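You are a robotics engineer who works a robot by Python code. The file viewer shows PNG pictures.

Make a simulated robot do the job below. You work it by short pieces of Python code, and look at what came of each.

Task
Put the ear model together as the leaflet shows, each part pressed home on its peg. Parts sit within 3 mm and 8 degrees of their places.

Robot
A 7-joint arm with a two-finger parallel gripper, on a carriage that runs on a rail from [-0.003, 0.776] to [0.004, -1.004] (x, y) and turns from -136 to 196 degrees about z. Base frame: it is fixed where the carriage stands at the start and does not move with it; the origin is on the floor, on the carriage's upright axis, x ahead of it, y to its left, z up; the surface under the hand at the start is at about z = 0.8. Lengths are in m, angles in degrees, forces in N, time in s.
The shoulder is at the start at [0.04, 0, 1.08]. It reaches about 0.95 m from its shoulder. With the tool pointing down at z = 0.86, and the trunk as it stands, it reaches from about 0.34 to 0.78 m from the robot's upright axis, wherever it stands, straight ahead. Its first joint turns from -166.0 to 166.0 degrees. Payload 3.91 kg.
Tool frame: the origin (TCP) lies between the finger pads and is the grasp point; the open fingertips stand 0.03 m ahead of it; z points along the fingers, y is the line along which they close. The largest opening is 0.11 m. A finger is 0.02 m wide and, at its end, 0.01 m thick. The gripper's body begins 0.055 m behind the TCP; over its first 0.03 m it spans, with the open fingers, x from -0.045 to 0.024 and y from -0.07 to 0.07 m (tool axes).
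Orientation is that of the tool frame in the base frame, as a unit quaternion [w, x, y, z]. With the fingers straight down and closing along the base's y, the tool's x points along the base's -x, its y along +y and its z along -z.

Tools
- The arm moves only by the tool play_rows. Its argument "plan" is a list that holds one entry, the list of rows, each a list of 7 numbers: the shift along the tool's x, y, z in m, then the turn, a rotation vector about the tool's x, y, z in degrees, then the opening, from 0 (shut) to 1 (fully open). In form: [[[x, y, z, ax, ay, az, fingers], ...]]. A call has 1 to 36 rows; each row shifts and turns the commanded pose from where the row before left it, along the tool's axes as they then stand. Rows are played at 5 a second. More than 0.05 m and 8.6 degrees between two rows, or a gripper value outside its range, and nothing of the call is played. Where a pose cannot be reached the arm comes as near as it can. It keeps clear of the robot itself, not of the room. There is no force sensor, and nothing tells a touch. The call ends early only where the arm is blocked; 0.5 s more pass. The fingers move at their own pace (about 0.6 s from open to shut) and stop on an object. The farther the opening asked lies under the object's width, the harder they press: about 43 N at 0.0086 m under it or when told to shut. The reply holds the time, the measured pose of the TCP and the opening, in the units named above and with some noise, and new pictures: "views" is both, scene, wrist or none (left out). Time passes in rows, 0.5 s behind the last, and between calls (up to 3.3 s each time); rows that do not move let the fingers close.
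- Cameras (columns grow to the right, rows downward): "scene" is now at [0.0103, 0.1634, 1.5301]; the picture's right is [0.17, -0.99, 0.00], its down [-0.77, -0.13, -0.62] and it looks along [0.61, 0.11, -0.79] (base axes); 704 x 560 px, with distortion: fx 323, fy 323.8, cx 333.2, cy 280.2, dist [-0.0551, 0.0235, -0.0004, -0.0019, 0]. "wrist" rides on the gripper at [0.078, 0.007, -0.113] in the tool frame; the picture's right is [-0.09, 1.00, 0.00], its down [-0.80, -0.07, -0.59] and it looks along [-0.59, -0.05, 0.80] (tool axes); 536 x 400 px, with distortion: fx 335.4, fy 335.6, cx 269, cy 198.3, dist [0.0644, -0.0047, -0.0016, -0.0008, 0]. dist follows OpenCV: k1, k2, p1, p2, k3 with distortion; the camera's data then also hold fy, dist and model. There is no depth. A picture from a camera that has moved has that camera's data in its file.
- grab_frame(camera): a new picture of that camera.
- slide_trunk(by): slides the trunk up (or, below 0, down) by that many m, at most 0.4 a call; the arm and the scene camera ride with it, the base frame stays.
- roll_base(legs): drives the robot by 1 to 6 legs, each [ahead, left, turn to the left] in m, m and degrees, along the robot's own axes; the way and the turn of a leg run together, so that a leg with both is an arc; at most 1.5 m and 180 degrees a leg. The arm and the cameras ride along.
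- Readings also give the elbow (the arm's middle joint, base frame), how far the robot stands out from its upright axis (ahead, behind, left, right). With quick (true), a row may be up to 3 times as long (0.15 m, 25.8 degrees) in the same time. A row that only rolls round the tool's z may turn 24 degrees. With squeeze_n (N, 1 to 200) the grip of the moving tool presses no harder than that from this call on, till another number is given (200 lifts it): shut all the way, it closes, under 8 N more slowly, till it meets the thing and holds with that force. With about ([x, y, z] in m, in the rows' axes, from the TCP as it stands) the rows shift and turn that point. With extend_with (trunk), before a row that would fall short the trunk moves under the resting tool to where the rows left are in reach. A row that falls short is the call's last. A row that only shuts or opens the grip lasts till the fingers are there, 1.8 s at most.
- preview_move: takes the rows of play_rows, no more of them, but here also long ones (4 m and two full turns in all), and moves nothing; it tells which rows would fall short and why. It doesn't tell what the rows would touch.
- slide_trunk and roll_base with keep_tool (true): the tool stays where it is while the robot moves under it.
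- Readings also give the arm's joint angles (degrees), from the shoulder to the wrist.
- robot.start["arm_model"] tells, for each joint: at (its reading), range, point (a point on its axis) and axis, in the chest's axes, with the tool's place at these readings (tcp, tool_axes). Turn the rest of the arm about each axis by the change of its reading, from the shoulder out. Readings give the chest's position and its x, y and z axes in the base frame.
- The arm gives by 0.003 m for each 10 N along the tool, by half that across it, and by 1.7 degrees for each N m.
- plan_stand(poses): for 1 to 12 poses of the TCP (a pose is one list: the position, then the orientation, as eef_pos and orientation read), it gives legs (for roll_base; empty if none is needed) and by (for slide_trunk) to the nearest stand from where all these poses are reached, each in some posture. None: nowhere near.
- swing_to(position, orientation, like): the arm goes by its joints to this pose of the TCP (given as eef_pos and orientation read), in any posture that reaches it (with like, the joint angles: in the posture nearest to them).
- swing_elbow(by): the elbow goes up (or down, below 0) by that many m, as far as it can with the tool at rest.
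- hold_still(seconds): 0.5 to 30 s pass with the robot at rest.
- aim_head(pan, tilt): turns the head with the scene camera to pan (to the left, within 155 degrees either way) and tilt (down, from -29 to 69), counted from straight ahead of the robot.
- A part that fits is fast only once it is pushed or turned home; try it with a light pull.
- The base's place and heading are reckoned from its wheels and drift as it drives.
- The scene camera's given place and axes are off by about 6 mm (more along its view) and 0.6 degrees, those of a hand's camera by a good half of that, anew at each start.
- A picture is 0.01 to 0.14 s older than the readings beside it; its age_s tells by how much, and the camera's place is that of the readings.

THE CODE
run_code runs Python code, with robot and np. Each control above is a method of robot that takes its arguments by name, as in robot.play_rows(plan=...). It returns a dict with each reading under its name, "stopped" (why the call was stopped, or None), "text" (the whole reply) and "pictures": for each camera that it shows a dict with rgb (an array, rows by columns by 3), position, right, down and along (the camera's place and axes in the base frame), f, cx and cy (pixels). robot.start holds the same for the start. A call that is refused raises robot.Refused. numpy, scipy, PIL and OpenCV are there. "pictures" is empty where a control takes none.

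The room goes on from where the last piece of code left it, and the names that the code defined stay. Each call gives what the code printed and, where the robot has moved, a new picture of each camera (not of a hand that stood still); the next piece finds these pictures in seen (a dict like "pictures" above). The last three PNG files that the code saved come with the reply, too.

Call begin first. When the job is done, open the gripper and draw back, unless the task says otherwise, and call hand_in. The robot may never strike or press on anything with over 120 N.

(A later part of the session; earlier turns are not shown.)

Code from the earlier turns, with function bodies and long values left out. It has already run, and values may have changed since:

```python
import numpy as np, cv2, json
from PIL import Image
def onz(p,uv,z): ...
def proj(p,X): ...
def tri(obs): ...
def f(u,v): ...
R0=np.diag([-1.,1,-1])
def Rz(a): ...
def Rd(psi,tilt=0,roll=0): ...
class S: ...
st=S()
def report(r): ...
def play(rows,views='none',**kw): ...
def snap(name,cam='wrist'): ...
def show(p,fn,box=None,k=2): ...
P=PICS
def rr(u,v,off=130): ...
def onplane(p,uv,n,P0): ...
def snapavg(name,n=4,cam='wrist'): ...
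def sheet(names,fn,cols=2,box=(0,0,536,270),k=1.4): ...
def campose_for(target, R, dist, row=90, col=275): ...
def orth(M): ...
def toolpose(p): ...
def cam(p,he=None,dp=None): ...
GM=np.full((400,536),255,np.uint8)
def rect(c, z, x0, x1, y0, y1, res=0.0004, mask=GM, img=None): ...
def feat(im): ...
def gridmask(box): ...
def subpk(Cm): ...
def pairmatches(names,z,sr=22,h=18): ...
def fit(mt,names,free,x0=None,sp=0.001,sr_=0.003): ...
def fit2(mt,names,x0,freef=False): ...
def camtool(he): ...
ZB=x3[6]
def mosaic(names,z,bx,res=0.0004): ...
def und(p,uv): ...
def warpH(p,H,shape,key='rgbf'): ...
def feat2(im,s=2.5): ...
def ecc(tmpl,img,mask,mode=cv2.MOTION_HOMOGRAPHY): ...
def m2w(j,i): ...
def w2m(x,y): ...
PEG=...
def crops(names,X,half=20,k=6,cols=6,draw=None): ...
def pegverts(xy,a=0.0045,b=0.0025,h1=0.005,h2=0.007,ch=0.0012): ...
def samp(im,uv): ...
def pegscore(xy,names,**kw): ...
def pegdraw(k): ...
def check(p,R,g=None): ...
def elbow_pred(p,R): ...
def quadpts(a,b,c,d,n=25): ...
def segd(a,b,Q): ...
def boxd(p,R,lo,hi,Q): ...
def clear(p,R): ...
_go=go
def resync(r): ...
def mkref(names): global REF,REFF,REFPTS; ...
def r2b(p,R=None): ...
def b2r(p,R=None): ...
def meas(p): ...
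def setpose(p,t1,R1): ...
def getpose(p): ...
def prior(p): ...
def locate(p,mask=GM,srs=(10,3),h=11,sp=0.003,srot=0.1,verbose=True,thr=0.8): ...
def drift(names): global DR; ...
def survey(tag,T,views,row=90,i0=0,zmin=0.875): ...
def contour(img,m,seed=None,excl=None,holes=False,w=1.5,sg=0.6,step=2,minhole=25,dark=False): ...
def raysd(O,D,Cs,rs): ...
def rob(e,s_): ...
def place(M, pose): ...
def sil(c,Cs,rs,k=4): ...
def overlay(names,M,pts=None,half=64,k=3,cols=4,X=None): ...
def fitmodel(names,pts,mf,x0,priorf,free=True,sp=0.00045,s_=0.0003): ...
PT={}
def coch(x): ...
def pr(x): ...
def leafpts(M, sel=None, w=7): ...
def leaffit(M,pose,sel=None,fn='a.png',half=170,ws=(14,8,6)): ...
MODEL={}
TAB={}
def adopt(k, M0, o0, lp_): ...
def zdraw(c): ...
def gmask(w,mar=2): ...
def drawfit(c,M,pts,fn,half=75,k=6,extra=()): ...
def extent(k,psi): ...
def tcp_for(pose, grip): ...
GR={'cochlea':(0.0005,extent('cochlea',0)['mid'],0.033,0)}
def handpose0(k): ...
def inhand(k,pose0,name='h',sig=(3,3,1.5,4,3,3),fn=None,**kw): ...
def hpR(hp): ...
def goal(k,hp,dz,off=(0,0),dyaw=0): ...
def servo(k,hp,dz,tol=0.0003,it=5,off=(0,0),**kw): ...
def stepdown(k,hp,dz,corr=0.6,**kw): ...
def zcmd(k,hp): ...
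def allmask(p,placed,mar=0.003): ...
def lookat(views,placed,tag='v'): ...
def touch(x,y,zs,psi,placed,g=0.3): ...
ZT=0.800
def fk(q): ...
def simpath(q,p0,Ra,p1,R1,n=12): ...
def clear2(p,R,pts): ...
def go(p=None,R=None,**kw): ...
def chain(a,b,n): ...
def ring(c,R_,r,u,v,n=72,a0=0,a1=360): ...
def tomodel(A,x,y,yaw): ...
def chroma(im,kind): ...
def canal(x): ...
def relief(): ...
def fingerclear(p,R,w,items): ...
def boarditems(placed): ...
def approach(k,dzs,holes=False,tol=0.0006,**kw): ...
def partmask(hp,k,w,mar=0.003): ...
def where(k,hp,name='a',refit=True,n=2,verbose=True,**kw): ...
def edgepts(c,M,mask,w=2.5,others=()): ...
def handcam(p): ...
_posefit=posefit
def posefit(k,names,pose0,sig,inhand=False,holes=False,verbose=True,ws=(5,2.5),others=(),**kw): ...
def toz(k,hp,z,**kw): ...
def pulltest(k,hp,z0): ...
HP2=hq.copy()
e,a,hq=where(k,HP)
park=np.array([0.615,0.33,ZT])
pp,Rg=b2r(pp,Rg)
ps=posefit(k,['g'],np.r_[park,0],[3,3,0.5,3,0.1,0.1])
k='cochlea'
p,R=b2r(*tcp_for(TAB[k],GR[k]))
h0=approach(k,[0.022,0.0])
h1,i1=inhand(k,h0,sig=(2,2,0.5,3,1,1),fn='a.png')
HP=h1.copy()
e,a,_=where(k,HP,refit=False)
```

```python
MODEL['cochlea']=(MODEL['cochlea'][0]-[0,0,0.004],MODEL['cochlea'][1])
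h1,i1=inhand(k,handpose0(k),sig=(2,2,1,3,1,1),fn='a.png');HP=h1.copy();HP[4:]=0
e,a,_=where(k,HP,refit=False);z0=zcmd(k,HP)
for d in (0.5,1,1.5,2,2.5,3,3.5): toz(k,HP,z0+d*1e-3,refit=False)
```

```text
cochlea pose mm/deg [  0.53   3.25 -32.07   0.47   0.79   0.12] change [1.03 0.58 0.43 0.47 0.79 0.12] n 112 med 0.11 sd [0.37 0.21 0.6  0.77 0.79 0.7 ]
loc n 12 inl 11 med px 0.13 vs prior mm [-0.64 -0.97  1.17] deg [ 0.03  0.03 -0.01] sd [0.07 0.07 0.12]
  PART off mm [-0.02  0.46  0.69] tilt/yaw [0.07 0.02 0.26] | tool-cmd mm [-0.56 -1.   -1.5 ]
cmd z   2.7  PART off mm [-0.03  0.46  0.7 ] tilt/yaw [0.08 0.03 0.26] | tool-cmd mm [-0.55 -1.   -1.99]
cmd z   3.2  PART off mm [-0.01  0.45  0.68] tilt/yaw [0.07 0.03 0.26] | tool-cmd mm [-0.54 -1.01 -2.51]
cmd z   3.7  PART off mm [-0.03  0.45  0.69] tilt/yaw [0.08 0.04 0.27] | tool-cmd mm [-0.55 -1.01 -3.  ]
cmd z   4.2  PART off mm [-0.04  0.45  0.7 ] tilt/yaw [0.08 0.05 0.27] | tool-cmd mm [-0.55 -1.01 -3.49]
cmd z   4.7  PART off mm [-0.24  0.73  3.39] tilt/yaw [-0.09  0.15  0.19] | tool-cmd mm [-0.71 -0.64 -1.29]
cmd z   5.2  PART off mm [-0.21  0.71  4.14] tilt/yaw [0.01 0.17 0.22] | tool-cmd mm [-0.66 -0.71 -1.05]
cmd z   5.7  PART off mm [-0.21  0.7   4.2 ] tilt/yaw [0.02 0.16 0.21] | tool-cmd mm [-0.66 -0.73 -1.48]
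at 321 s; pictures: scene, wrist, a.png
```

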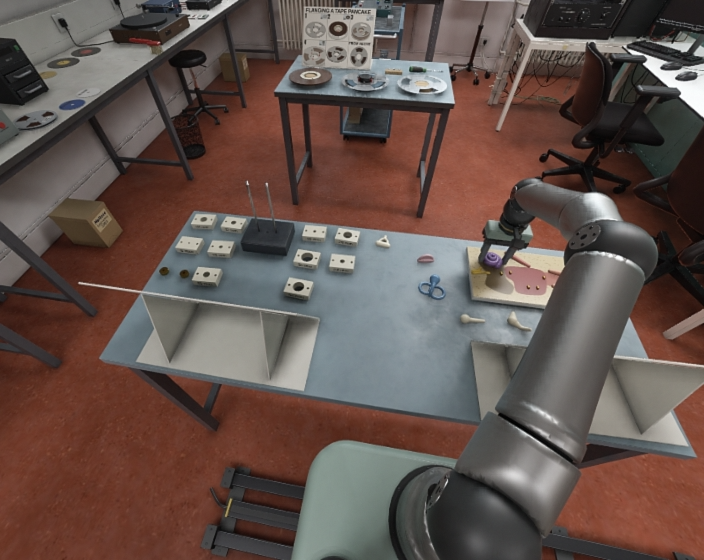

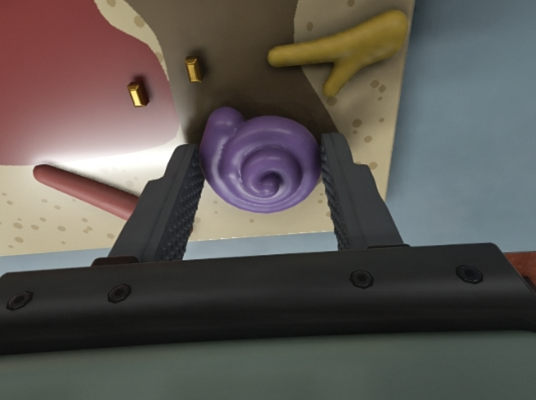

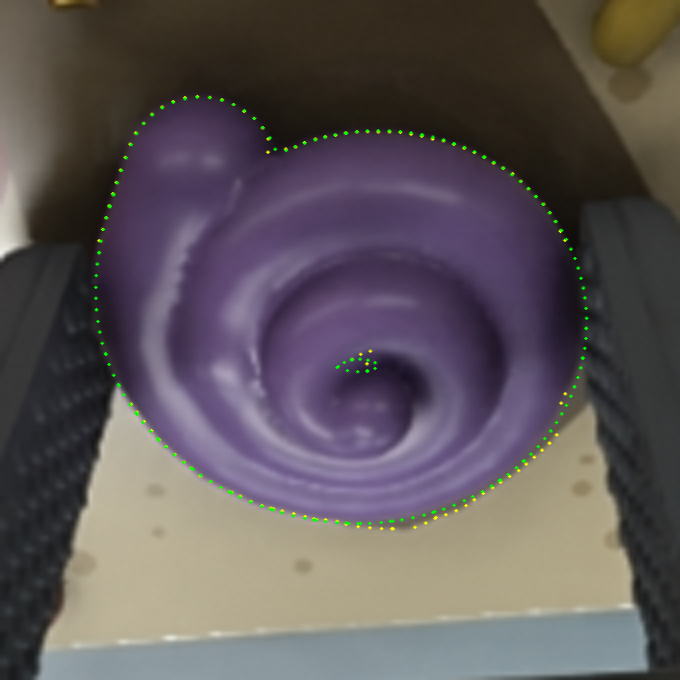

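```python
def insert(k,hp,refit=True,press=0.006,pull=0.0013,**kw):
    lags=[]
    def lag(): 
        t=getpose(P['a'])[0];return (t-r2b(st.p))[2]
    servo(k,hp,0.011,tol=0.00055,it=5);lags.append(lag())
    for i in range(5):
        e,a,hq=where(k,hp,verbose=False,refit=False)
        if i<3: lags.append(lag())
        elif lag()-np.mean(lags)>0.002: print('NOT ENTERING');return False
        go(st.p+np.r_[-e[:2]*(0.6 if i<3 else 0),-0.002],hold=2,quiet=True,nmin=2)
    L=np.mean(lags);print('free lag mm %.2f'%(L*1e3))
    e,a,_=toz(k,hp,-0.001-L,refit=refit,**kw)
    if e[2]>0.003: print('NOT ENTERING');return False
    e,a,_=toz(k,hp,-0.003-L,refit=refit,**kw)
    e,a,_=toz(k,hp,-press-L,refit=refit,**kw)
    e,a,_=toz(k,hp,-0.001-L,refit=False);z0=e[2]
    toz(k,hp,z0-L,refit=False);e,a,_=toz(k,hp,z0-L+pull,refit=False);ok=e[2]-z0<0.00025;print('   HOLDS' if ok else '   LOOSE')
    toz(k,hp,z0-L-0.003,refit=False);toz(k,hp,z0-L-0.0003,refit=refit,**kw);return ok
go(st.p+[0,0,0.006],step=0.002,hold=1,quiet=True)
go(st.p+[0,0,0.012],step=0.005,hold=4,quiet=True)
snapavg('h',3);hq=_posefit(k,['h'],HP,(1,1,0.5,1.5,1,1),inhand=True);hq2=posefit(k,['h'],HP,(1,1,0.5,1.5,1,1),inhand=True)
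HP=(hq+hq2)/2;HP[4:]=0
go(st.p-[0,0,0.010],step=0.005,hold=3)
ok=insert(k,HP)
```

```text
cochlea pose mm/deg [  0.55   3.03 -32.51  -0.19   0.01   0.35] change [ 0.02 -0.22 -0.44 -0.66  0.01  0.35] n 259 med 0.08 sd [0.25 0.11 0.35 0.48 0.59 0.5 ]
cochlea pose mm/deg [  0.41   3.04 -32.33  -0.05   0.15   0.35] change [-0.12 -0.21 -0.26 -0.52  0.15  0.35] n 114 med 0.09 sd [0.27 0.15 0.38 0.65 0.72 0.59]
t 324.2 pos [0.6926 0.1684 0.8648] err mm [-1.6 -0.1 -1.2] rot err [-0.    0.11 -0.25] w 0.0556 j [29.2, 65.4, 29.6, 59.3, -30.4, 62.2, -0.6] stopped None
loc n 17 inl 14 med px 0.15 vs prior mm [ 0.49 -0.13  0.2 ] deg [0.03 0.03 0.08] sd [0.09 0.08 0.14]
  PART off mm [-0.53  1.08 11.6 ] tilt/yaw [ 0.05  0.06 -0.36] | tool-cmd mm [-0.99 -0.15 -1.74]
  PART off mm [-0.51  1.08 11.47] tilt/yaw [0.06 0.12 0.14] | tool-cmd mm [-1.35  0.73 -1.36]
  PART off mm [ 0.68  0.23 11.13] tilt/yaw [0.06 0.07 0.14] | tool-cmd mm [-0.63  0.8  -1.3 ]
  PART off mm [-0.35  0.03 11.12] tilt/yaw [0.03 0.16 0.14] | tool-cmd mm [-1.03  0.81 -1.2 ]
  PART off mm [-0.35  0.03 11.13] tilt/yaw [0.03 0.16 0.14] | tool-cmd mm [-1.02  0.82 -1.19]
  PART off mm [-0.44  0.    9.28] tilt/yaw [0.03 0.13 0.14] | tool-cmd mm [-1.35  0.81 -1.04]
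  PART off mm [ 0.71 -0.9   7.03] tilt/yaw [0.09 0.09 0.14] | tool-cmd mm [-0.48 -0.13 -1.29]
  PART off mm [-0.4  -0.2   5.97] tilt/yaw [0.05 0.12 0.13] | tool-cmd mm [-1.15  0.05 -0.35]
  PART off mm [-0.27  0.02  3.17] tilt/yaw [0.09 0.11 0.14] | tool-cmd mm [-1.03  0.26 -1.15]
free lag mm -1.18
cmd z   0.2  PART off mm [0.09 0.38 0.46] tilt/yaw [0.72 0.14 0.55] | tool-cmd mm [-0.8   0.44  0.12]
cmd z  -1.8  PART off mm [0.09 0.38 0.45] tilt/yaw [0.73 0.14 0.54] | tool-cmd mm [-0.81  0.45  2.11]
Traceback (most recent call last):
  File "code52", line 25, in <module>
    ok=insert(k,HP)
  File "code52", line 16, in insert
    e,a,_=toz(k,hp,-press-L,refit=refit,**kw)
          ~~~^^^^^^^^^^^^^^^^^^^^^^^^^^^^^^^^
  File "code45", line 3, in toz
    go(st.p+[0,0,z-zcmd(k,hp)],step=0.002,hold=3,quiet=True);print('cmd z %5.1f'%(z*1e3),end='');o=where(k,hp,verbose=False,**kw)
    ~~^^^^^^^^^^^^^^^^^^^^^^^^^^^^^^^^^^^^^^^^^^^^^^^^^^^^^^
  File "code37", line 27, in go
    if min(c.values())<0.025 or D>0.732 or abs(q[6])>170: raise ValueError('too close %s D=%.3f q=%s'%({k:round(v,3) for k,v in c.items()},D,np.round(q)))
                                                          ^^^^^^^^^^^^^^^^^^^^^^^^^^^^^^^^^^^^^^^^^^^^^^^^^^^^^^^^^^^^^^^^^^^^^^^^^^^^^^^^^^^^^^^^^^^^^^^^
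ValueError: too close {'upper': np.float64(0.024), 'fore': np.float64(0.089), 'wrist': np.float64(0.243), 'hand': np.float64(0.235), 'camera': np.float64(0.191)} D=0.682 q=[ 29.  67.  29.  59. -31.  61.  -1.]
at 333 s; pictures: scene, wrist
```

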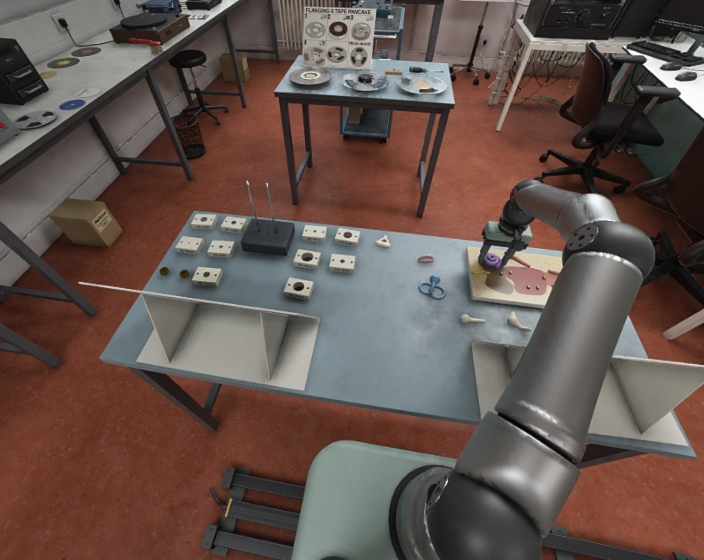

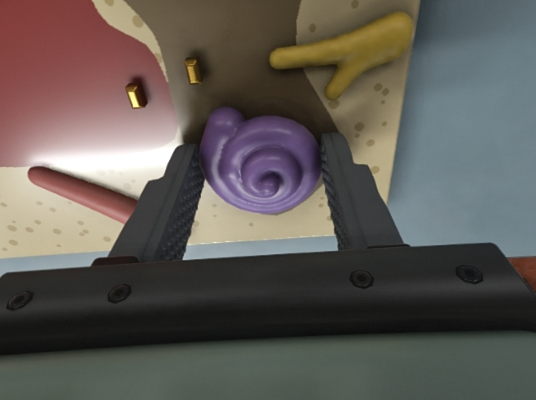

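```python
def toz(k,hp,z,**kw):
    assert abs(z-zcmd(k,hp))<0.012
    _go(st.p+[0,0,z-zcmd(k,hp)],step=0.002,hold=3,quiet=True);print('cmd z %5.1f'%(z*1e3),end='');o=where(k,hp,verbose=False,**kw)
    ch=(o[2]-hp)*[1e3,1e3,1e3,1,1,1]
    if np.abs(ch[:3]).max()>0.7 or np.abs(ch[3:]).max()>1.5: print('      in-hand change',np.round(ch,2))
    return o
L=-0.00118
toz(k,HP,-0.006-L,refit=False);e,a,_=toz(k,HP,-0.001-L,refit=False);z0=e[2]
toz(k,HP,z0-L,refit=False);e,a,_=toz(k,HP,z0-L+0.0013,refit=False);print('HOLDS' if e[2]-z0<0.00025 else 'LOOSE')
toz(k,HP,z0-L-0.003,refit=False);toz(k,HP,z0-L-0.0003,refit=False)
```

```text
cmd z  -4.8  PART off mm [-0.05  0.23  0.3 ] tilt/yaw [0.08 0.02 0.15] | tool-cmd mm [-0.85  0.46  5.12]
cmd z   0.2  PART off mm [-0.07  0.21  0.31] tilt/yaw [0.11 0.11 0.15] | tool-cmd mm [-0.82  0.43  0.12]
cmd z   1.5  PART off mm [-0.08  0.23  0.33] tilt/yaw [0.08 0.12 0.16] | tool-cmd mm [-0.83  0.47 -1.17]
cmd z   2.8  PART off mm [-0.07  0.22  0.31] tilt/yaw [0.1  0.15 0.17] | tool-cmd mm [-0.8   0.45 -2.49]
HOLDS
cmd z  -1.5  PART off mm [-0.05  0.22  0.28] tilt/yaw [0.1  0.14 0.16] | tool-cmd mm [-0.79  0.44  1.79]
cmd z   1.2  PART off mm [-0.06  0.22  0.3 ] tilt/yaw [0.1  0.15 0.16] | tool-cmd mm [-0.79  0.44 -0.89]
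at 339 s; pictures: scene, wrist
```

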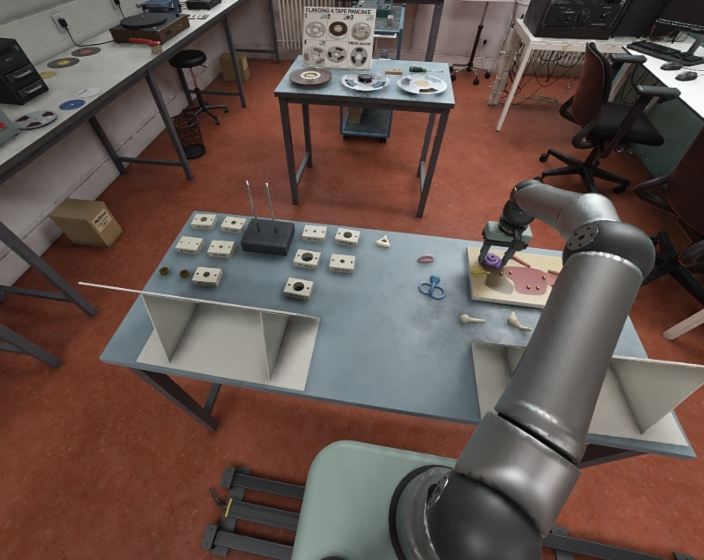

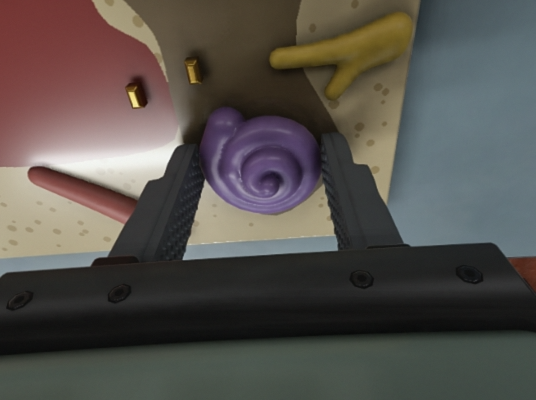

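```python
_go(g=0.066/0.11,hold=3)
_go(st.p+[0,0,0.012],step=0.006,quiet=True)
go(st.p+[0,0,0.045],step=0.012,hold=2)
PLACED=['cochlea'];k='canals'
p,R=b2r(*tcp_for(TAB[k],GR[k]))
go(np.r_[p[:2],st.p[2]],R,g=0.042/0.11,step=0.03)
go(p+[0,0,0.03],step=0.012,hold=2)
h0=approach(k,[0.014,0.0])
go(g=0.031/0.11,hold=2)
go(g=0.0,hold=4,squeeze_n=40)
h1,i1=inhand(k,h0,sig=(2,2,0.5,3,1,1))
go(st.p+[0,0,0.012],step=0.004,hold=1)
go(st.p+[0,0,0.06],step=0.02,hold=3)
h2,i2=inhand(k,h1,sig=(1,1,0.5,3,3,3))
h3=_posefit(k,['h'],h1,(1,1,0.5,3,3,3),inhand=True,holes=True)
Image.fromarray(np.hstack([i1,i2])).save('a.png')
```

```text
t 340.6 pos [0.6951 0.1658 0.8523] err mm [ 0.5 -1.2 -1.5] rot err [ 0.17  0.17 -0.15] w 0.0655 j [29.0, 66.6, 29.1, 58.6, -30.4, 61.6, -1.4] stopped None
t 342.7 pos [0.6931 0.1669 0.9098] err mm [-1.5 -0.1 -1. ] rot err [ 0.17  0.17 -0.15] w 0.0655 j [29.4, 61.7, 29.8, 58.9, -28.5, 66.0, -2.2] stopped None
t 344.6 pos [0.6112 0.3304 0.9102] err mm [ 0.6 -0.3 -0.6] rot err [-0.23  0.03 -0.21] w 0.0418 j [21.0, 46.2, 28.3, 90.7, -26.9, 49.9, 32.2] stopped None
t 345.9 pos [0.6104 0.3304 0.8613] err mm [-0.2 -0.3 -1.7] rot err [-0.11  0.01 -0.1 ] w 0.0418 j [19.5, 50.4, 25.7, 91.3, -28.5, 45.0, 33.3] stopped None
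 dz 0.014 err mm [  2.2    0.91 -14.8 ] yaw 0.63 tip z 0.8311
 dz 0.014 err mm [ 0.03 -0.33 -0.24] yaw 0.01 tip z 0.8168
 dz 0.0 err mm [  0.03  -0.33 -14.22] yaw 0.00 tip z 0.8168
 dz 0.0 err mm [-0.29 -0.21  0.68] yaw -0.36 tip z 0.8021
t 348.7 pos [0.6122 0.33   0.8328] err mm [-0.7 -0.7 -1.1] rot err [-0.11  0.01  0.08] w 0.0306 j [18.5, 53.6, 24.4, 90.3, -29.6, 42.7, 33.0] stopped None
t 350.1 pos [0.6122 0.33   0.8328] err mm [-0.7 -0.7 -1.1] rot err [-0.11  0.01  0.08] w 0.0266 j [18.5, 53.6, 24.4, 90.3, -29.6, 42.7, 33.0] stopped None
canals pose mm/deg [  2.39   0.66 -32.    15.96   0.13  -0.81] change [-0.11  0.29  0.11  0.33  0.06 -0.73] n 359 med 0.17 sd [0.13 0.19 0.3  0.24 0.32 0.63]
t 351.0 pos [0.6131 0.3299 0.8435] err mm [ 0.2 -0.8 -2.4] rot err [-0.13 -0.1   0.21] w 0.0265 j [19.7, 52.7, 26.2, 90.5, -30.5, 44.2, 33.6] stopped None
t 352.3 pos [0.6124 0.3297 0.9048] err mm [-0.5 -1.  -1.1] rot err [-0.13 -0.1   0.08] w 0.0265 j [21.2, 46.7, 28.4, 90.6, -27.2, 49.7, 31.3] stopped None
canals pose mm/deg [  2.49   0.7  -31.93  15.89   0.06  -0.8 ] change [ 0.1   0.04  0.07 -0.07 -0.06  0.01] n 445 med 0.19 sd [0.12 0.2  0.33 0.25 0.28 0.71]
canals pose mm/deg [  2.42   0.75 -32.    15.95   0.05  -0.64] change [ 0.04  0.09  0.01 -0.01 -0.08  0.17] n 930 med 0.18 sd [0.08 0.11 0.21 0.15 0.21 0.48]
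at 352 s; pictures: scene, wrist, a.png
```

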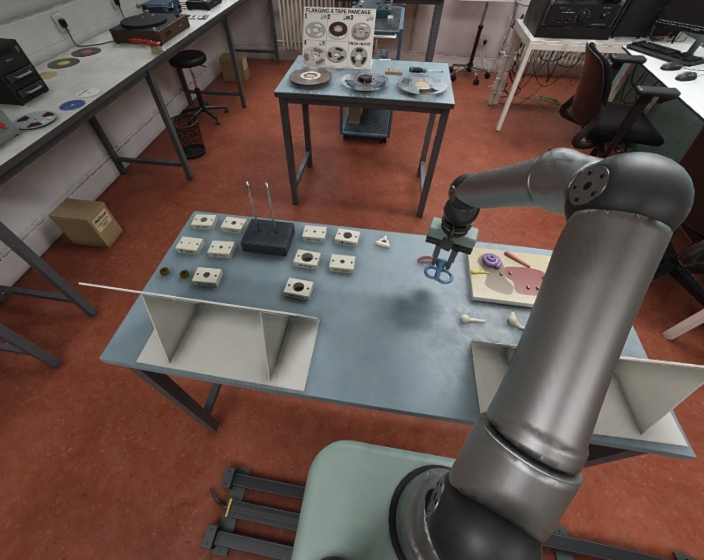

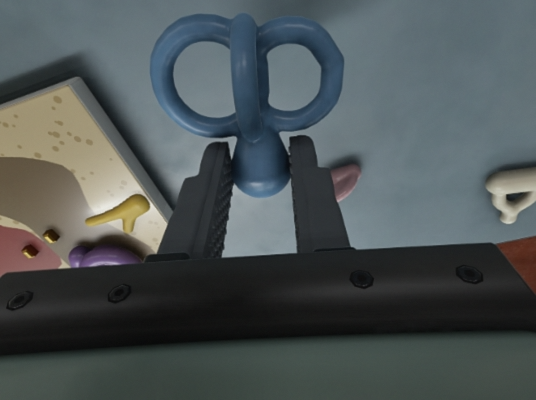

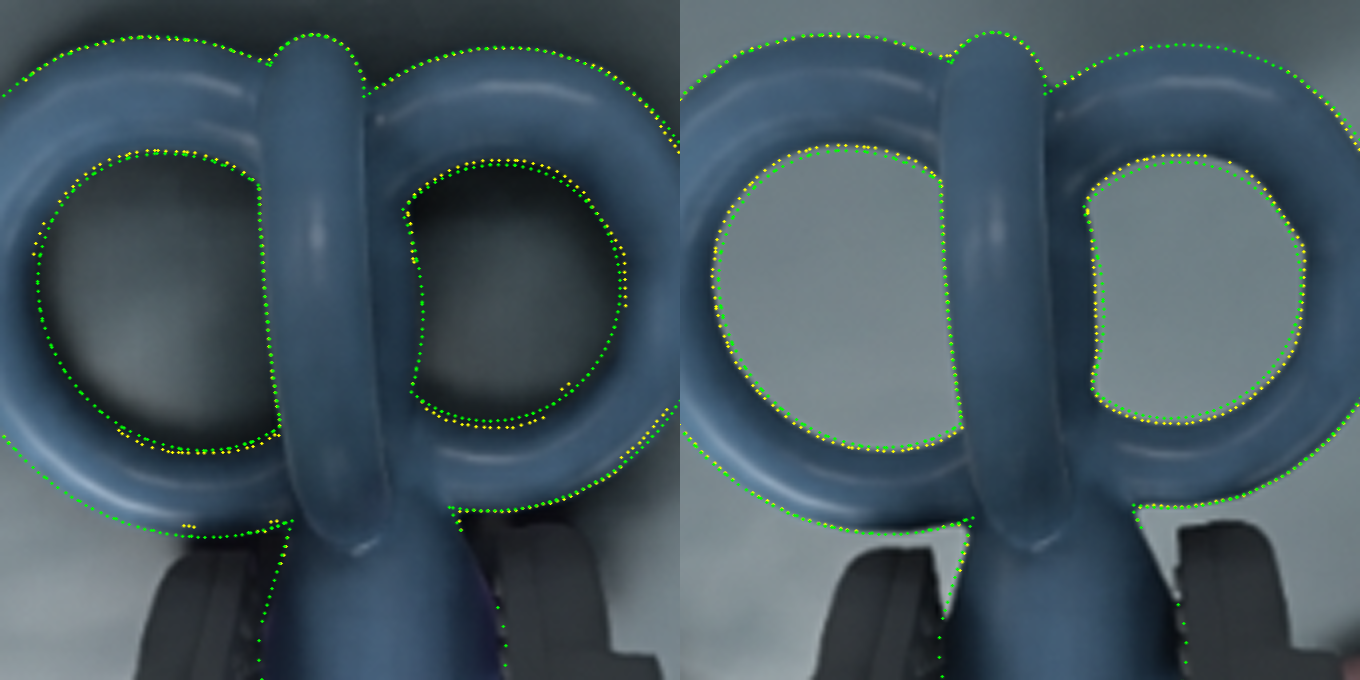

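```python
HP=(h1+h2+h3)/3;HP[4:]=0;HP[3]-=0.4;HP[1]-=0.0003
pg,Rg=b2r(*goal(k,HP,0.011))
r=go([pg[0],pg[1],0.905],Rg,step=0.03)
r=go(pg+[0,0,0.012],Rg,step=0.012,hold=3)
e,a,hq=where(k,HP)
servo(k,HP,0.023,tol=0.0006,it=3)
go(st.p-[0,0,0.012],step=0.006,hold=3)
ok=insert(k,HP)
```

```text
t 354.2 pos [0.6496 0.1481 0.9061] err mm [-0.6  2.4  1.1] rot err [-0.1   0.13  0.  ] w 0.0265 j [33.5, 55.7, 27.4, 71.6, -26.5, 59.0, 12.5] stopped None
t 355.5 pos [0.6508 0.1468 0.8751] err mm [ 0.6  1.1 -0.1] rot err [-0.21  0.14  0.  ] w 0.0265 j [32.9, 58.4, 26.2, 71.3, -27.1, 56.4, 12.7] stopped None
canals pose mm/deg [  2.25   0.77 -31.69  16.04   0.26  -0.62] change [-0.19  0.37  0.29  0.51  0.26 -0.62] n 461 med 0.14 sd [0.11 0.17 0.28 0.22 0.28 0.57]
loc n 31 inl 31 med px 0.09 vs prior mm [-0.27 -0.3   0.27] deg [ 0.08  0.05 -0.04] sd [0.08 0.09 0.05]
  PART off mm [-0.26  1.11 22.67] tilt/yaw [ 0.02 -0.51  0.54] | tool-cmd mm [-0.09  0.74 -0.61]
loc n 31 inl 31 med px 0.10 vs prior mm [-0.26 -0.29  0.27] deg [ 0.08  0.05 -0.04] sd [0.08 0.09 0.05]
  PART off mm [-0.18  0.71 22.39] tilt/yaw [-0.06  0.16  0.02] | tool-cmd mm [-0.09  0.74 -0.6 ]
  PART off mm [ 0.09 -0.19 23.35] tilt/yaw [-0.07  0.17  0.01] | tool-cmd mm [ 0.03  0.46 -0.16]
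t 357.3 pos [0.6497 0.1445 0.8629] err mm [-0.6 -0.6 -0.8] rot err [-0.21  0.14  0.  ] w 0.0265 j [32.7, 59.5, 25.8, 71.0, -27.2, 55.5, 12.6] stopped None
loc n 25 inl 25 med px 0.10 vs prior mm [ 0.51 -0.07  0.39] deg [ 0.01  0.02 -0.03] sd [0.07 0.08 0.05]
  PART off mm [-0.03 -0.37 10.71] tilt/yaw [-0.06  0.15  0.02] | tool-cmd mm [-0.1   0.27 -0.81]
  PART off mm [-0.03 -0.37 10.7 ] tilt/yaw [-0.06  0.14  0.02] | tool-cmd mm [-0.1   0.27 -0.81]
  PART off mm [ 0.07 -0.42  8.43] tilt/yaw [-0.13  0.17 -0.01] | tool-cmd mm [-0.    0.04 -1.08]
  PART off mm [-0.17  0.55  7.29] tilt/yaw [-0.13  0.11  0.  ] | tool-cmd mm [-0.24  0.76 -0.23]
  PART off mm [-0.18  0.32  4.44] tilt/yaw [-0.18  0.13 -0.03] | tool-cmd mm [-0.33  0.88 -1.08]
  PART off mm [-0.18  0.25  2.56] tilt/yaw [-0.07  0.17  0.01] | tool-cmd mm [-0.32  0.75 -0.96]
free lag mm -0.73
cmd z  -0.3  PART off mm [-0.05  0.34  0.56] tilt/yaw [-0.35 -0.5   0.64] | tool-cmd mm [-0.15  0.66  0.7 ]
cmd z  -2.3  PART off mm [-0.05  0.38  0.66] tilt/yaw [-0.42 -0.56  0.63] | tool-cmd mm [-0.25  0.73  2.72]
cmd z  -5.3  PART off mm [-0.04  0.38  0.65] tilt/yaw [-0.44 -0.67  0.64] | tool-cmd mm [-0.29  0.73  5.71]
cmd z  -0.3  PART off mm [0.03 0.08 0.45] tilt/yaw [-0.32 -0.07 -0.1 ] | tool-cmd mm [-0.24  0.73  0.72]
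cmd z   1.2  PART off mm [0.02 0.07 0.45] tilt/yaw [-0.31 -0.04 -0.11] | tool-cmd mm [-0.23  0.71 -0.74]
cmd z   2.5  PART off mm [0.03 0.08 0.45] tilt/yaw [-0.3  -0.01 -0.12] | tool-cmd mm [-0.21  0.72 -2.04]
   HOLDS
cmd z  -1.8  PART off mm [0.02 0.08 0.45] tilt/yaw [-0.3  -0.04 -0.14] | tool-cmd mm [-0.23  0.72  2.26]
cmd z   0.9  PART off mm [-0.05  0.36  0.63] tilt/yaw [-0.41 -0.57  0.62] | tool-cmd mm [-0.23  0.71 -0.44]
at 370 s; pictures: scene, wrist
```

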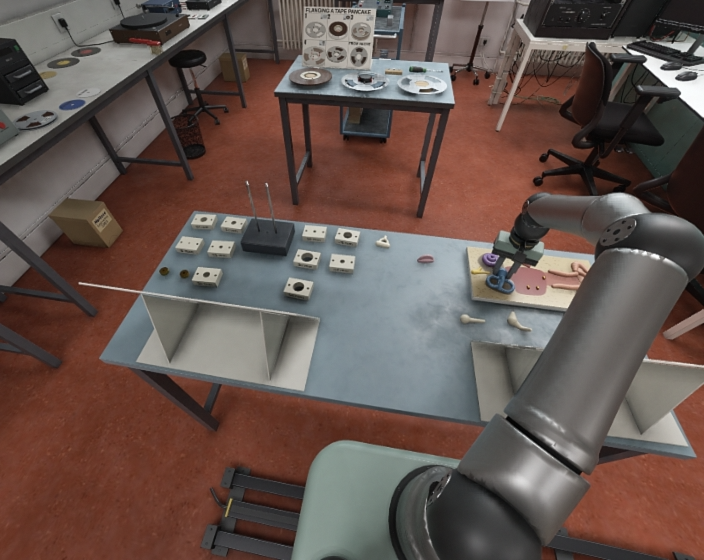

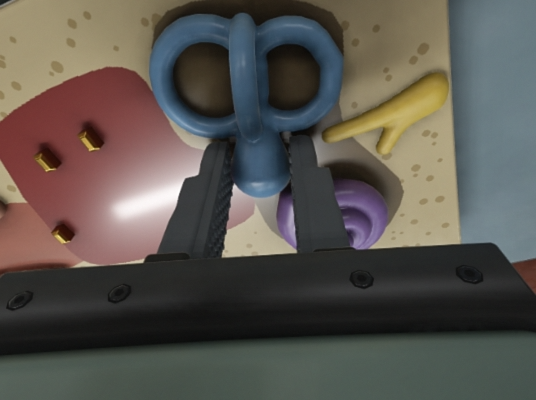

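```python
_go(g=0.0325/0.11,hold=3)
_go(st.p+[0,0,0.015],step=0.004,quiet=True)
go(st.p+[0,0,0.045],step=0.012,hold=1)
PLACED=['cochlea','canals']
r=go([0.62,0.36,0.93],Rd(0),g=1.0);print(r['elbow'])
r=robot.swing_elbow(by=0.05);st.last=r;print(r['text'])
go([0.68,0.46,0.92],Rd(0,-10),hold=3)
prior(snapavg('sa0',3))
```

```text
t 371.4 pos [0.6491 0.145  0.8513] err mm [-1.3 -0.2 -1.8] rot err [ 0.24  0.08 -0.22] w 0.0324 j [33.4, 60.6, 26.9, 71.3, -28.7, 54.7, 13.5] stopped None
t 373.8 pos [0.649  0.1452 0.9121] err mm [-1.4  0.  -1. ] rot err [ 0.24  0.08 -0.22] w 0.0324 j [34.0, 55.4, 28.0, 71.1, -26.3, 59.8, 12.2] stopped None
t 375.4 pos [0.6185 0.3616 0.9291] err mm [-1.5  1.6 -0.9] rot err [ 0.    0.   -0.11] w 0.1097 j [19.8, 46.1, 31.7, 88.5, -28.1, 53.6, 20.9] stopped None
[0.3247, 0.2674, 1.3218]
t: 376.3
eef_pos: [0.6196, 0.363, 0.9283]
orientation: [0.0, 0.001, 1.0, 0.001]
gripper_width: 0.1097
joint angles: [8.5, 42.8, 14.3, 88.5, -12.5, 50.4, 10.0]
elbow: [0.3219, 0.3143, 1.3353]
out of reach, approached as far as the arm can: row 1
trunk travel left (down, up): [-0.526, 0.064]
robot x, y, heading: [0.0002, 0.3516, -0.4]
stands out: [0.672, 0.209, 0.634, 1.568]
chest position: [-0.0017, 0.3539, 1.0809]
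chest axes: [[1.0, -0.0046, 0.0001], [0.0046, 1.0, -0.0001], [-0.0001, 0.0001, 1.0]]
head pan, tilt: [9.8, 51.8]
t 377.6 pos [0.6795 0.4602 0.9193] err mm [-0.5  0.2 -0.7] rot err [0.   0.24 0.  ] w 0.1097 j [-3.0, 48.1, 11.8, 79.6, -15.3, 44.1, 20.2] stopped None
at 378 s; pictures: scene, wrist
```

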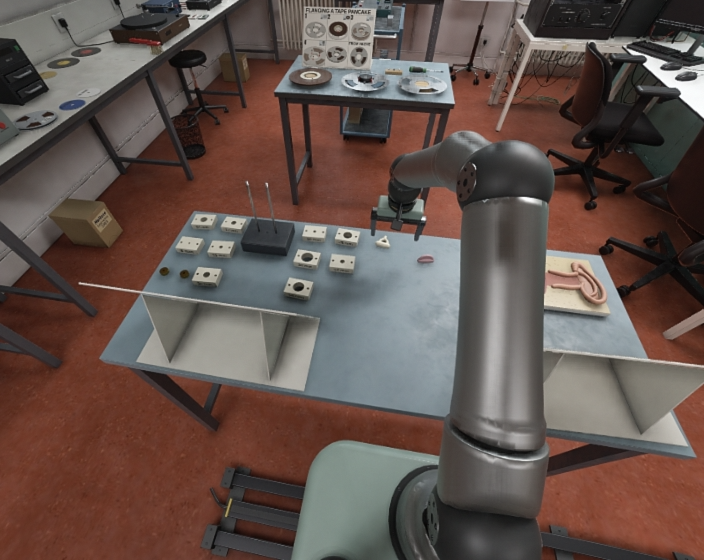

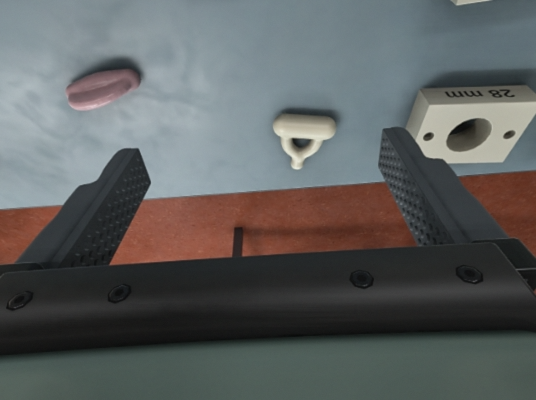

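```python
X=onz(cam(P['sa0']),[(305,126),(297,163)],0.807);print(X)
T=X[0]+[0.008,0,0]
sa=['sa0']+survey('sa',T,[(0,0,0,0.19),(0,-35,0,0.2),(-45,0,0,0.2),(-90,0,0,0.2),(-90,-20,0,0.2),(-135,10,0,0.2),(-90,14,0,0.2),(0,-15,0,0.2),(45,0,0,0.2),(90,0,0,0.2),(90,-20,0,0.2),(135,10,0,0.2),(165,12,0,0.2)],i0=1,row=105)
Image.fromarray(crops(sa,T,half=60,k=3,cols=5)).save('a.png')
```

```text
[[0.7269 0.4876 0.807 ]
 [0.7613 0.4809 0.807 ]]
skip low 0 0 0.8412962432248196
skip low 0 -35 0.8405346580551032
sa3 [0.7364 0.4805 0.8806] [-9.4, 67.1, 3.2, 46.6, -3.1, 66.5, 56.4] [0.3992, 0.4135, 1.194]
sa4 [0.7309 0.4815 0.8806] [-12.9, 65.9, -5.2, 49.2, 5.4, 65.2, 98.2] [0.3899, 0.4281, 1.2026]
sa5 [0.7309 0.507  0.8783] [-22.5, 74.8, -15.2, 34.3, -4.3, 78.0, 108.6] [0.3903, 0.4885, 1.1432]
sa6 [0.7188 0.4771 0.8784] [-13.8, 58.5, -9.2, 65.8, 18.2, 49.5, 133.0] [0.373, 0.4263, 1.2469]
sa7 [0.7309 0.4638 0.877 ] [-3.1, 64.5, 5.2, 53.6, 10.5, 61.4, 90.0] [0.3946, 0.374, 1.2111]
sa8 [0.7218 0.4836 0.8797] [-5.9, 55.9, 10.8, 71.9, -18.6, 39.2, 23.4] [0.3733, 0.3923, 1.2627]
sa9 [0.7421 0.4892 0.8806] [-3.0, 70.2, 23.3, 43.4, -23.0, 69.8, -25.7] [0.4108, 0.3842, 1.1768]
sa10 [0.7389 0.4938 0.8806] [-0.8, 71.4, 31.4, 43.4, -31.4, 71.4, -67.3] [0.4082, 0.378, 1.1717]
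sa11 [0.7389 0.4682 0.8783] [12.1, 72.1, 41.7, 50.6, -21.7, 63.6, -77.6] [0.4069, 0.296, 1.1724]
sa12 [0.7244 0.5038 0.8784] [-0.6, 65.9, 32.5, 57.9, -43.8, 62.4, -99.5] [0.3985, 0.3762, 1.2086]
sa13 [0.7153 0.497  0.8777] [6.1, 63.5, 39.0, 68.0, -50.8, 54.5, -123.9] [0.3922, 0.3374, 1.2214]
at 401 s; pictures: scene, wrist, a.png
```

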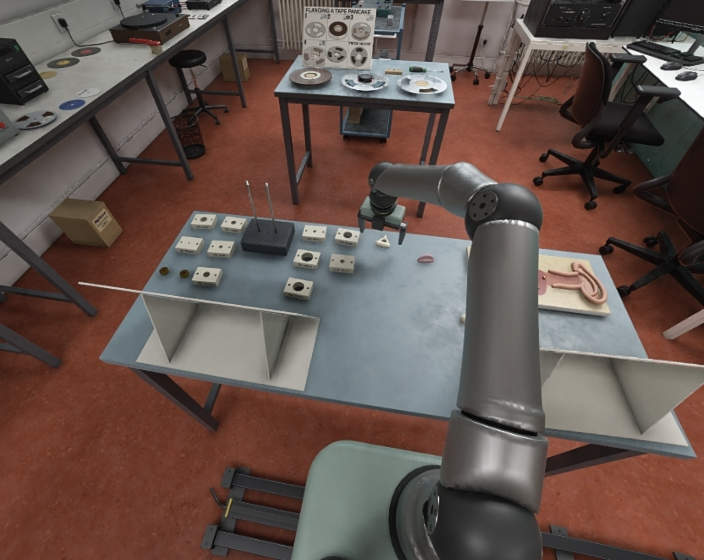

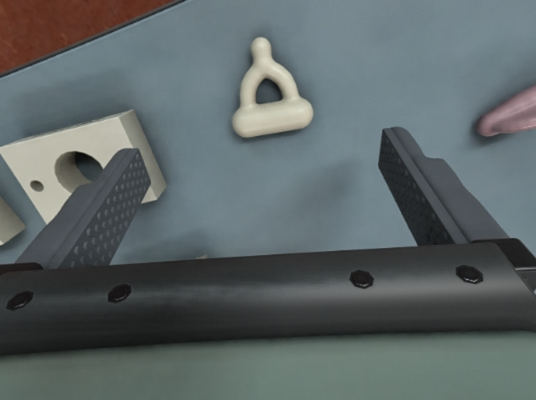

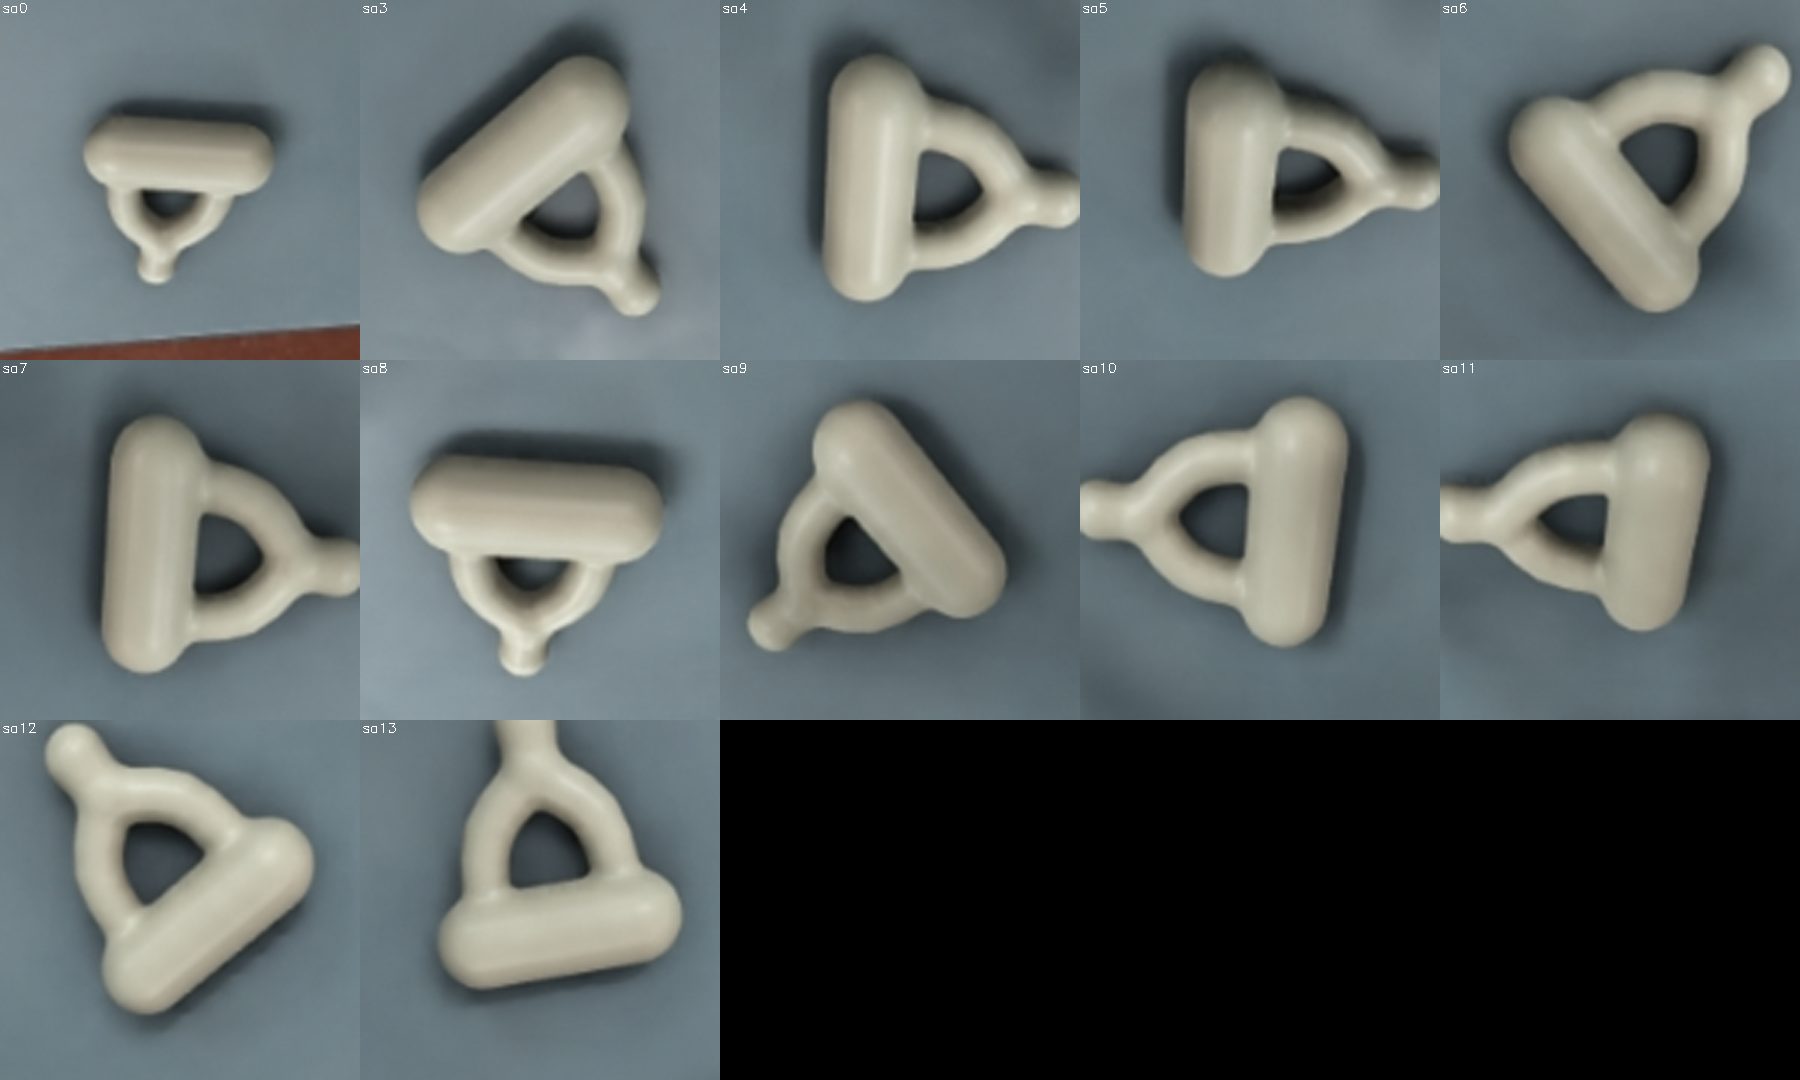

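```python
for n in sa: PT[n]=contour(P[n]['rgbf'],chroma(P[n]['rgbf'],'bone'),proj(cam(P[n]),X[0])[0],GM,holes=True,w=1.0)
def poly(pts,n=8): return np.vstack([chain(a,b,n) for a,b in zip(pts[:-1],pts[1:])])
def stap(x):
    z,r=x[6],x[7]
    A=[chain([-x[3],0,x[4],x[5]],[x[3],0,x[4],x[5]],24)]
    for sx,o in ((-1,8),(1,13)):
        A.append(poly([[sx*x[o],-4,z,r],[sx*x[o+1],-14,z,r],[sx*x[o+2],x[o+3],z,r],[x[18]+sx*x[o+4]*0.2,x[19],z,r]]))
    A.append(chain([x[18],x[19],z,x[20]],[x[21],x[22],x[23],x[20]],8));A.append([[x[21],x[22],x[23],x[24]]])
    return tomodel(np.vstack(A),*x[:3])
x0=np.array([726.9,487.6,80, 14.5,6.5,8.3, 4,4, 12,11,7,-22,0, 12,11,7,-22,0, 0,-28,3.8,0,-36,4,4.6])
sg=np.array([10,10,15, 2,3,1, 3,1, 2,2,2,1,2, 2,2,2,1,2, 1,2,1,1,3,3,1.])
xs,dps=fitmodel(sa,PT,stap,x0,lambda x:(x-x0)/sg);print(xs)
Ms=stap(xs)
for n,d in zip(sa,dps): P[n]['dp'][:3]+=d
Image.fromarray(overlay(sa,Ms,PT,half=60,k=3)).save('a.png')
o0=np.array([xs[0]*1e-3,xs[1]*1e-3,ZT]);M0=(Ms[0]-o0,Ms[1])
lp_=leaffit(M0,[*PEG['stapes'],-xs[2]],fn='b.png',half=130,sel=lambda X:X[:,1]>0.087);adopt('stapes',M0,o0,lp_);print(PEG['stapes'])
```

```text
rms mm 0.24 med 0.13 dp sd 0.31351782844088627
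[729.2136 486.8369  80.1428  14.403    5.3278   8.5268   3.6677   4.7117  12.5977  11.167    8.4465 -20.1928  -0.1068  12.7851  11.1495   8.6957
 -20.0264  -0.0952  -0.0305 -27.6573   5.1089  -0.1546 -35.6685   3.8343   5.1397]
leaf pose [660.4762 118.6364 -79.7241   0.7225] n 188 med 0.22480282766681375
stapes on table [ 0.729   0.487   0.8    79.7241]
[0.6606 0.1189]
at 401 s; pictures: a.png, b.png
```

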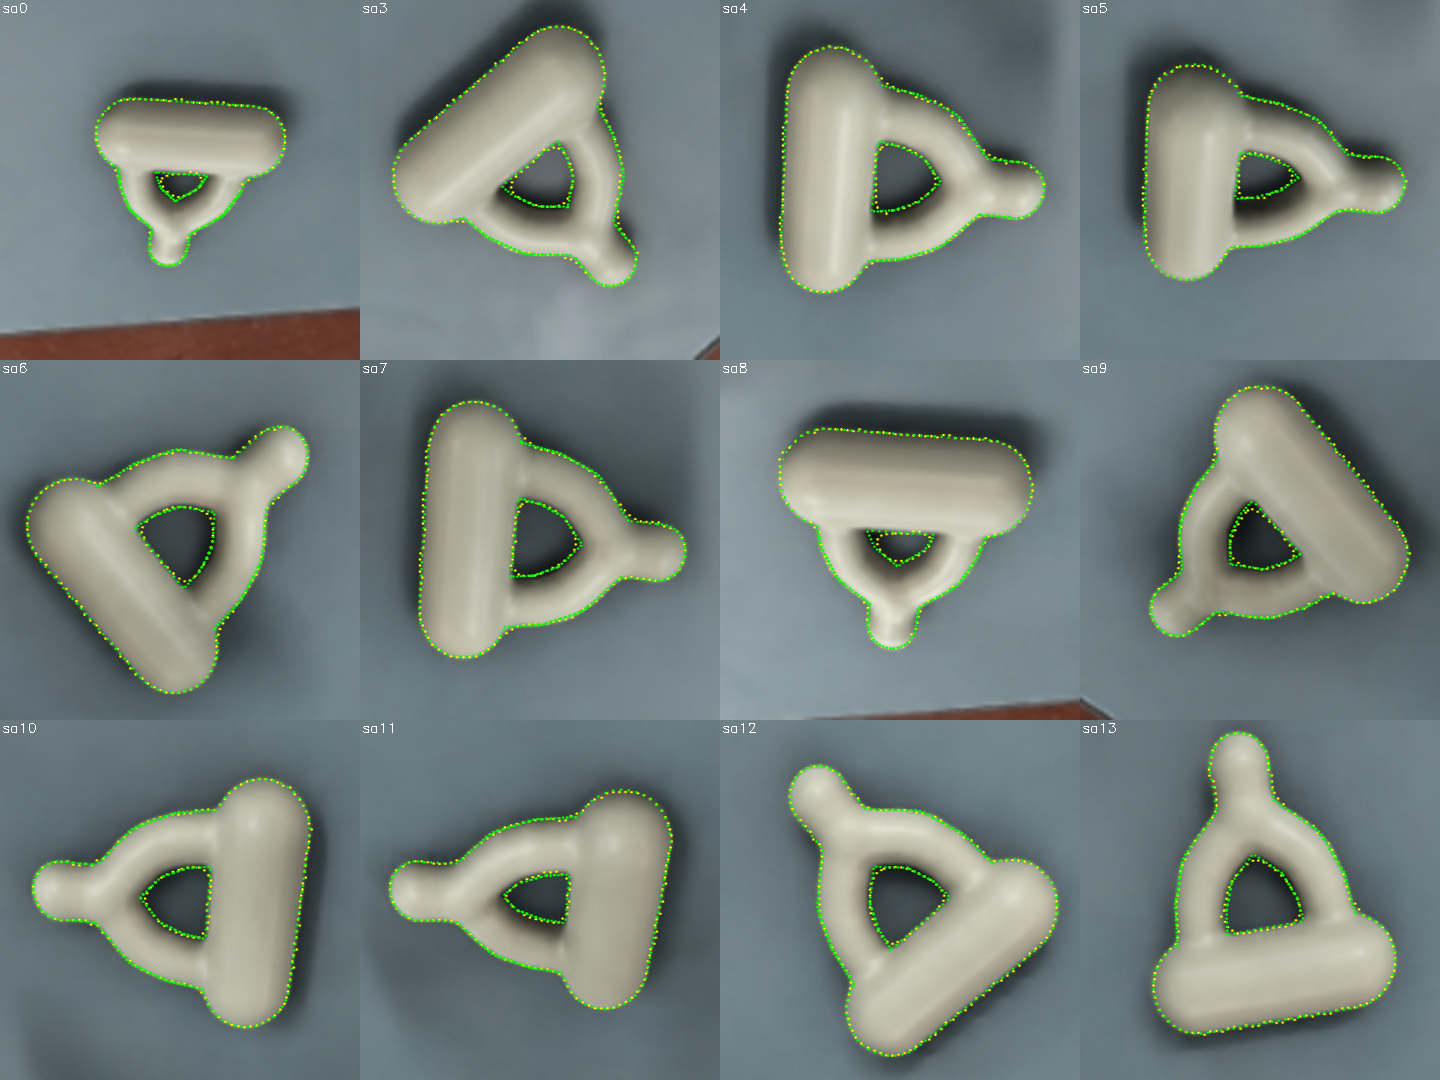

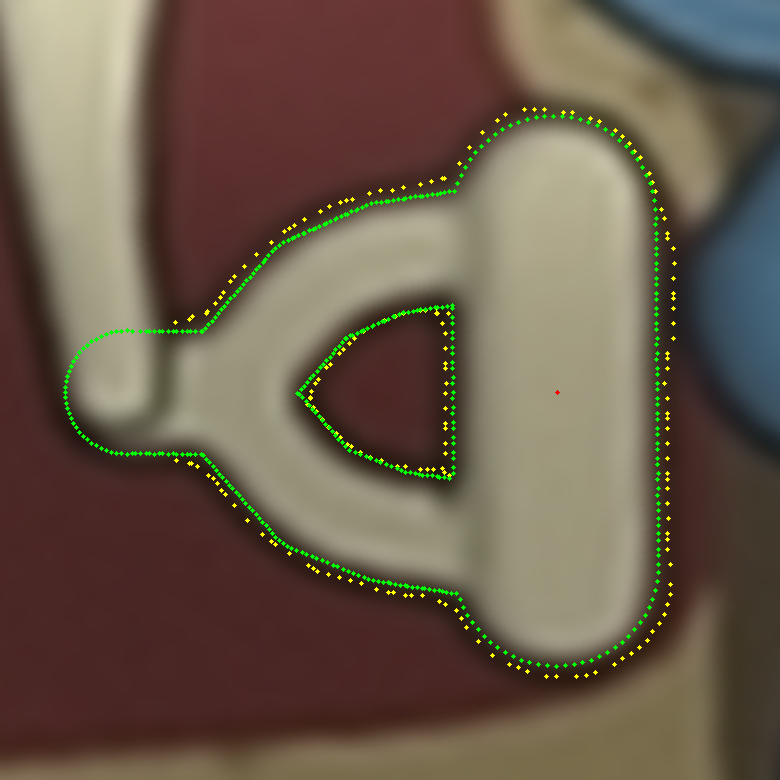

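```python
k='stapes'
for th in (6,10,14):
    for lat in (-0.003,-0.004,-0.005):
        n_=Rz(th)@[0,1,0];g_=np.r_[(n_*lat)[:2]+MODEL[k][0][:24].mean(0)[:2],0.0315,th-90]
        ex=extent(k,th-90);p,R=tcp_for(np.r_[PEG[k],ZB,0],g_);u=Rz(th-90)@[1,0,0]
        print(th,lat,'w %.1f'%(ex['w']*1e3),'contacts on pad',np.round([(ex['c1'][0]-g_[:3]@u)*1e3,(ex['c2'][0]-g_[:3]@u)*1e3],1),{n:float(v) for n,v in fingerclear(p,R,ex['w']+0.003,boarditems(PLACED)).items() if v<12 and n!='peg stapes'})
print(onz(cam(P['sa0']),[(419,88),(405,133),(447,163)],0.82))
```

```text
6 -0.003 w 45.7 contacts on pad [-1.6 -4.4] {'canals': -1.4, 'cochlea': 9.9}
6 -0.004 w 45.7 contacts on pad [-2.6 -5.4] {'canals': -0.6, 'cochlea': 10.9}
6 -0.005 w 45.7 contacts on pad [-3.6 -6.4] {'canals': 0.3, 'cochlea': 11.9}
10 -0.003 w 45.5 contacts on pad [-0.6 -5.4] {'canals': 0.6, 'cochlea': 7.6}
10 -0.004 w 45.5 contacts on pad [-1.6 -6.4] {'canals': 1.5, 'cochlea': 8.5}
10 -0.005 w 45.5 contacts on pad [-2.6 -7.4] {'canals': 2.4, 'cochlea': 9.5}
14 -0.003 w 45.1 contacts on pad [ 0.4 -6.4] {'canals': 2.7, 'cochlea': 5.4}
14 -0.004 w 45.1 contacts on pad [-0.6 -7.4] {'canals': 3.6, 'cochlea': 6.3}
14 -0.005 w 45.1 contacts on pad [-1.6 -8.4] {'canals': 4.6, 'cochlea': 7.3}
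[[0.6983 0.5563 0.82  ]
 [0.7314 0.5549 0.82  ]
 [0.7623 0.5913 0.82  ]]
at 401 s; pictures: none, as the robot has not moved
```

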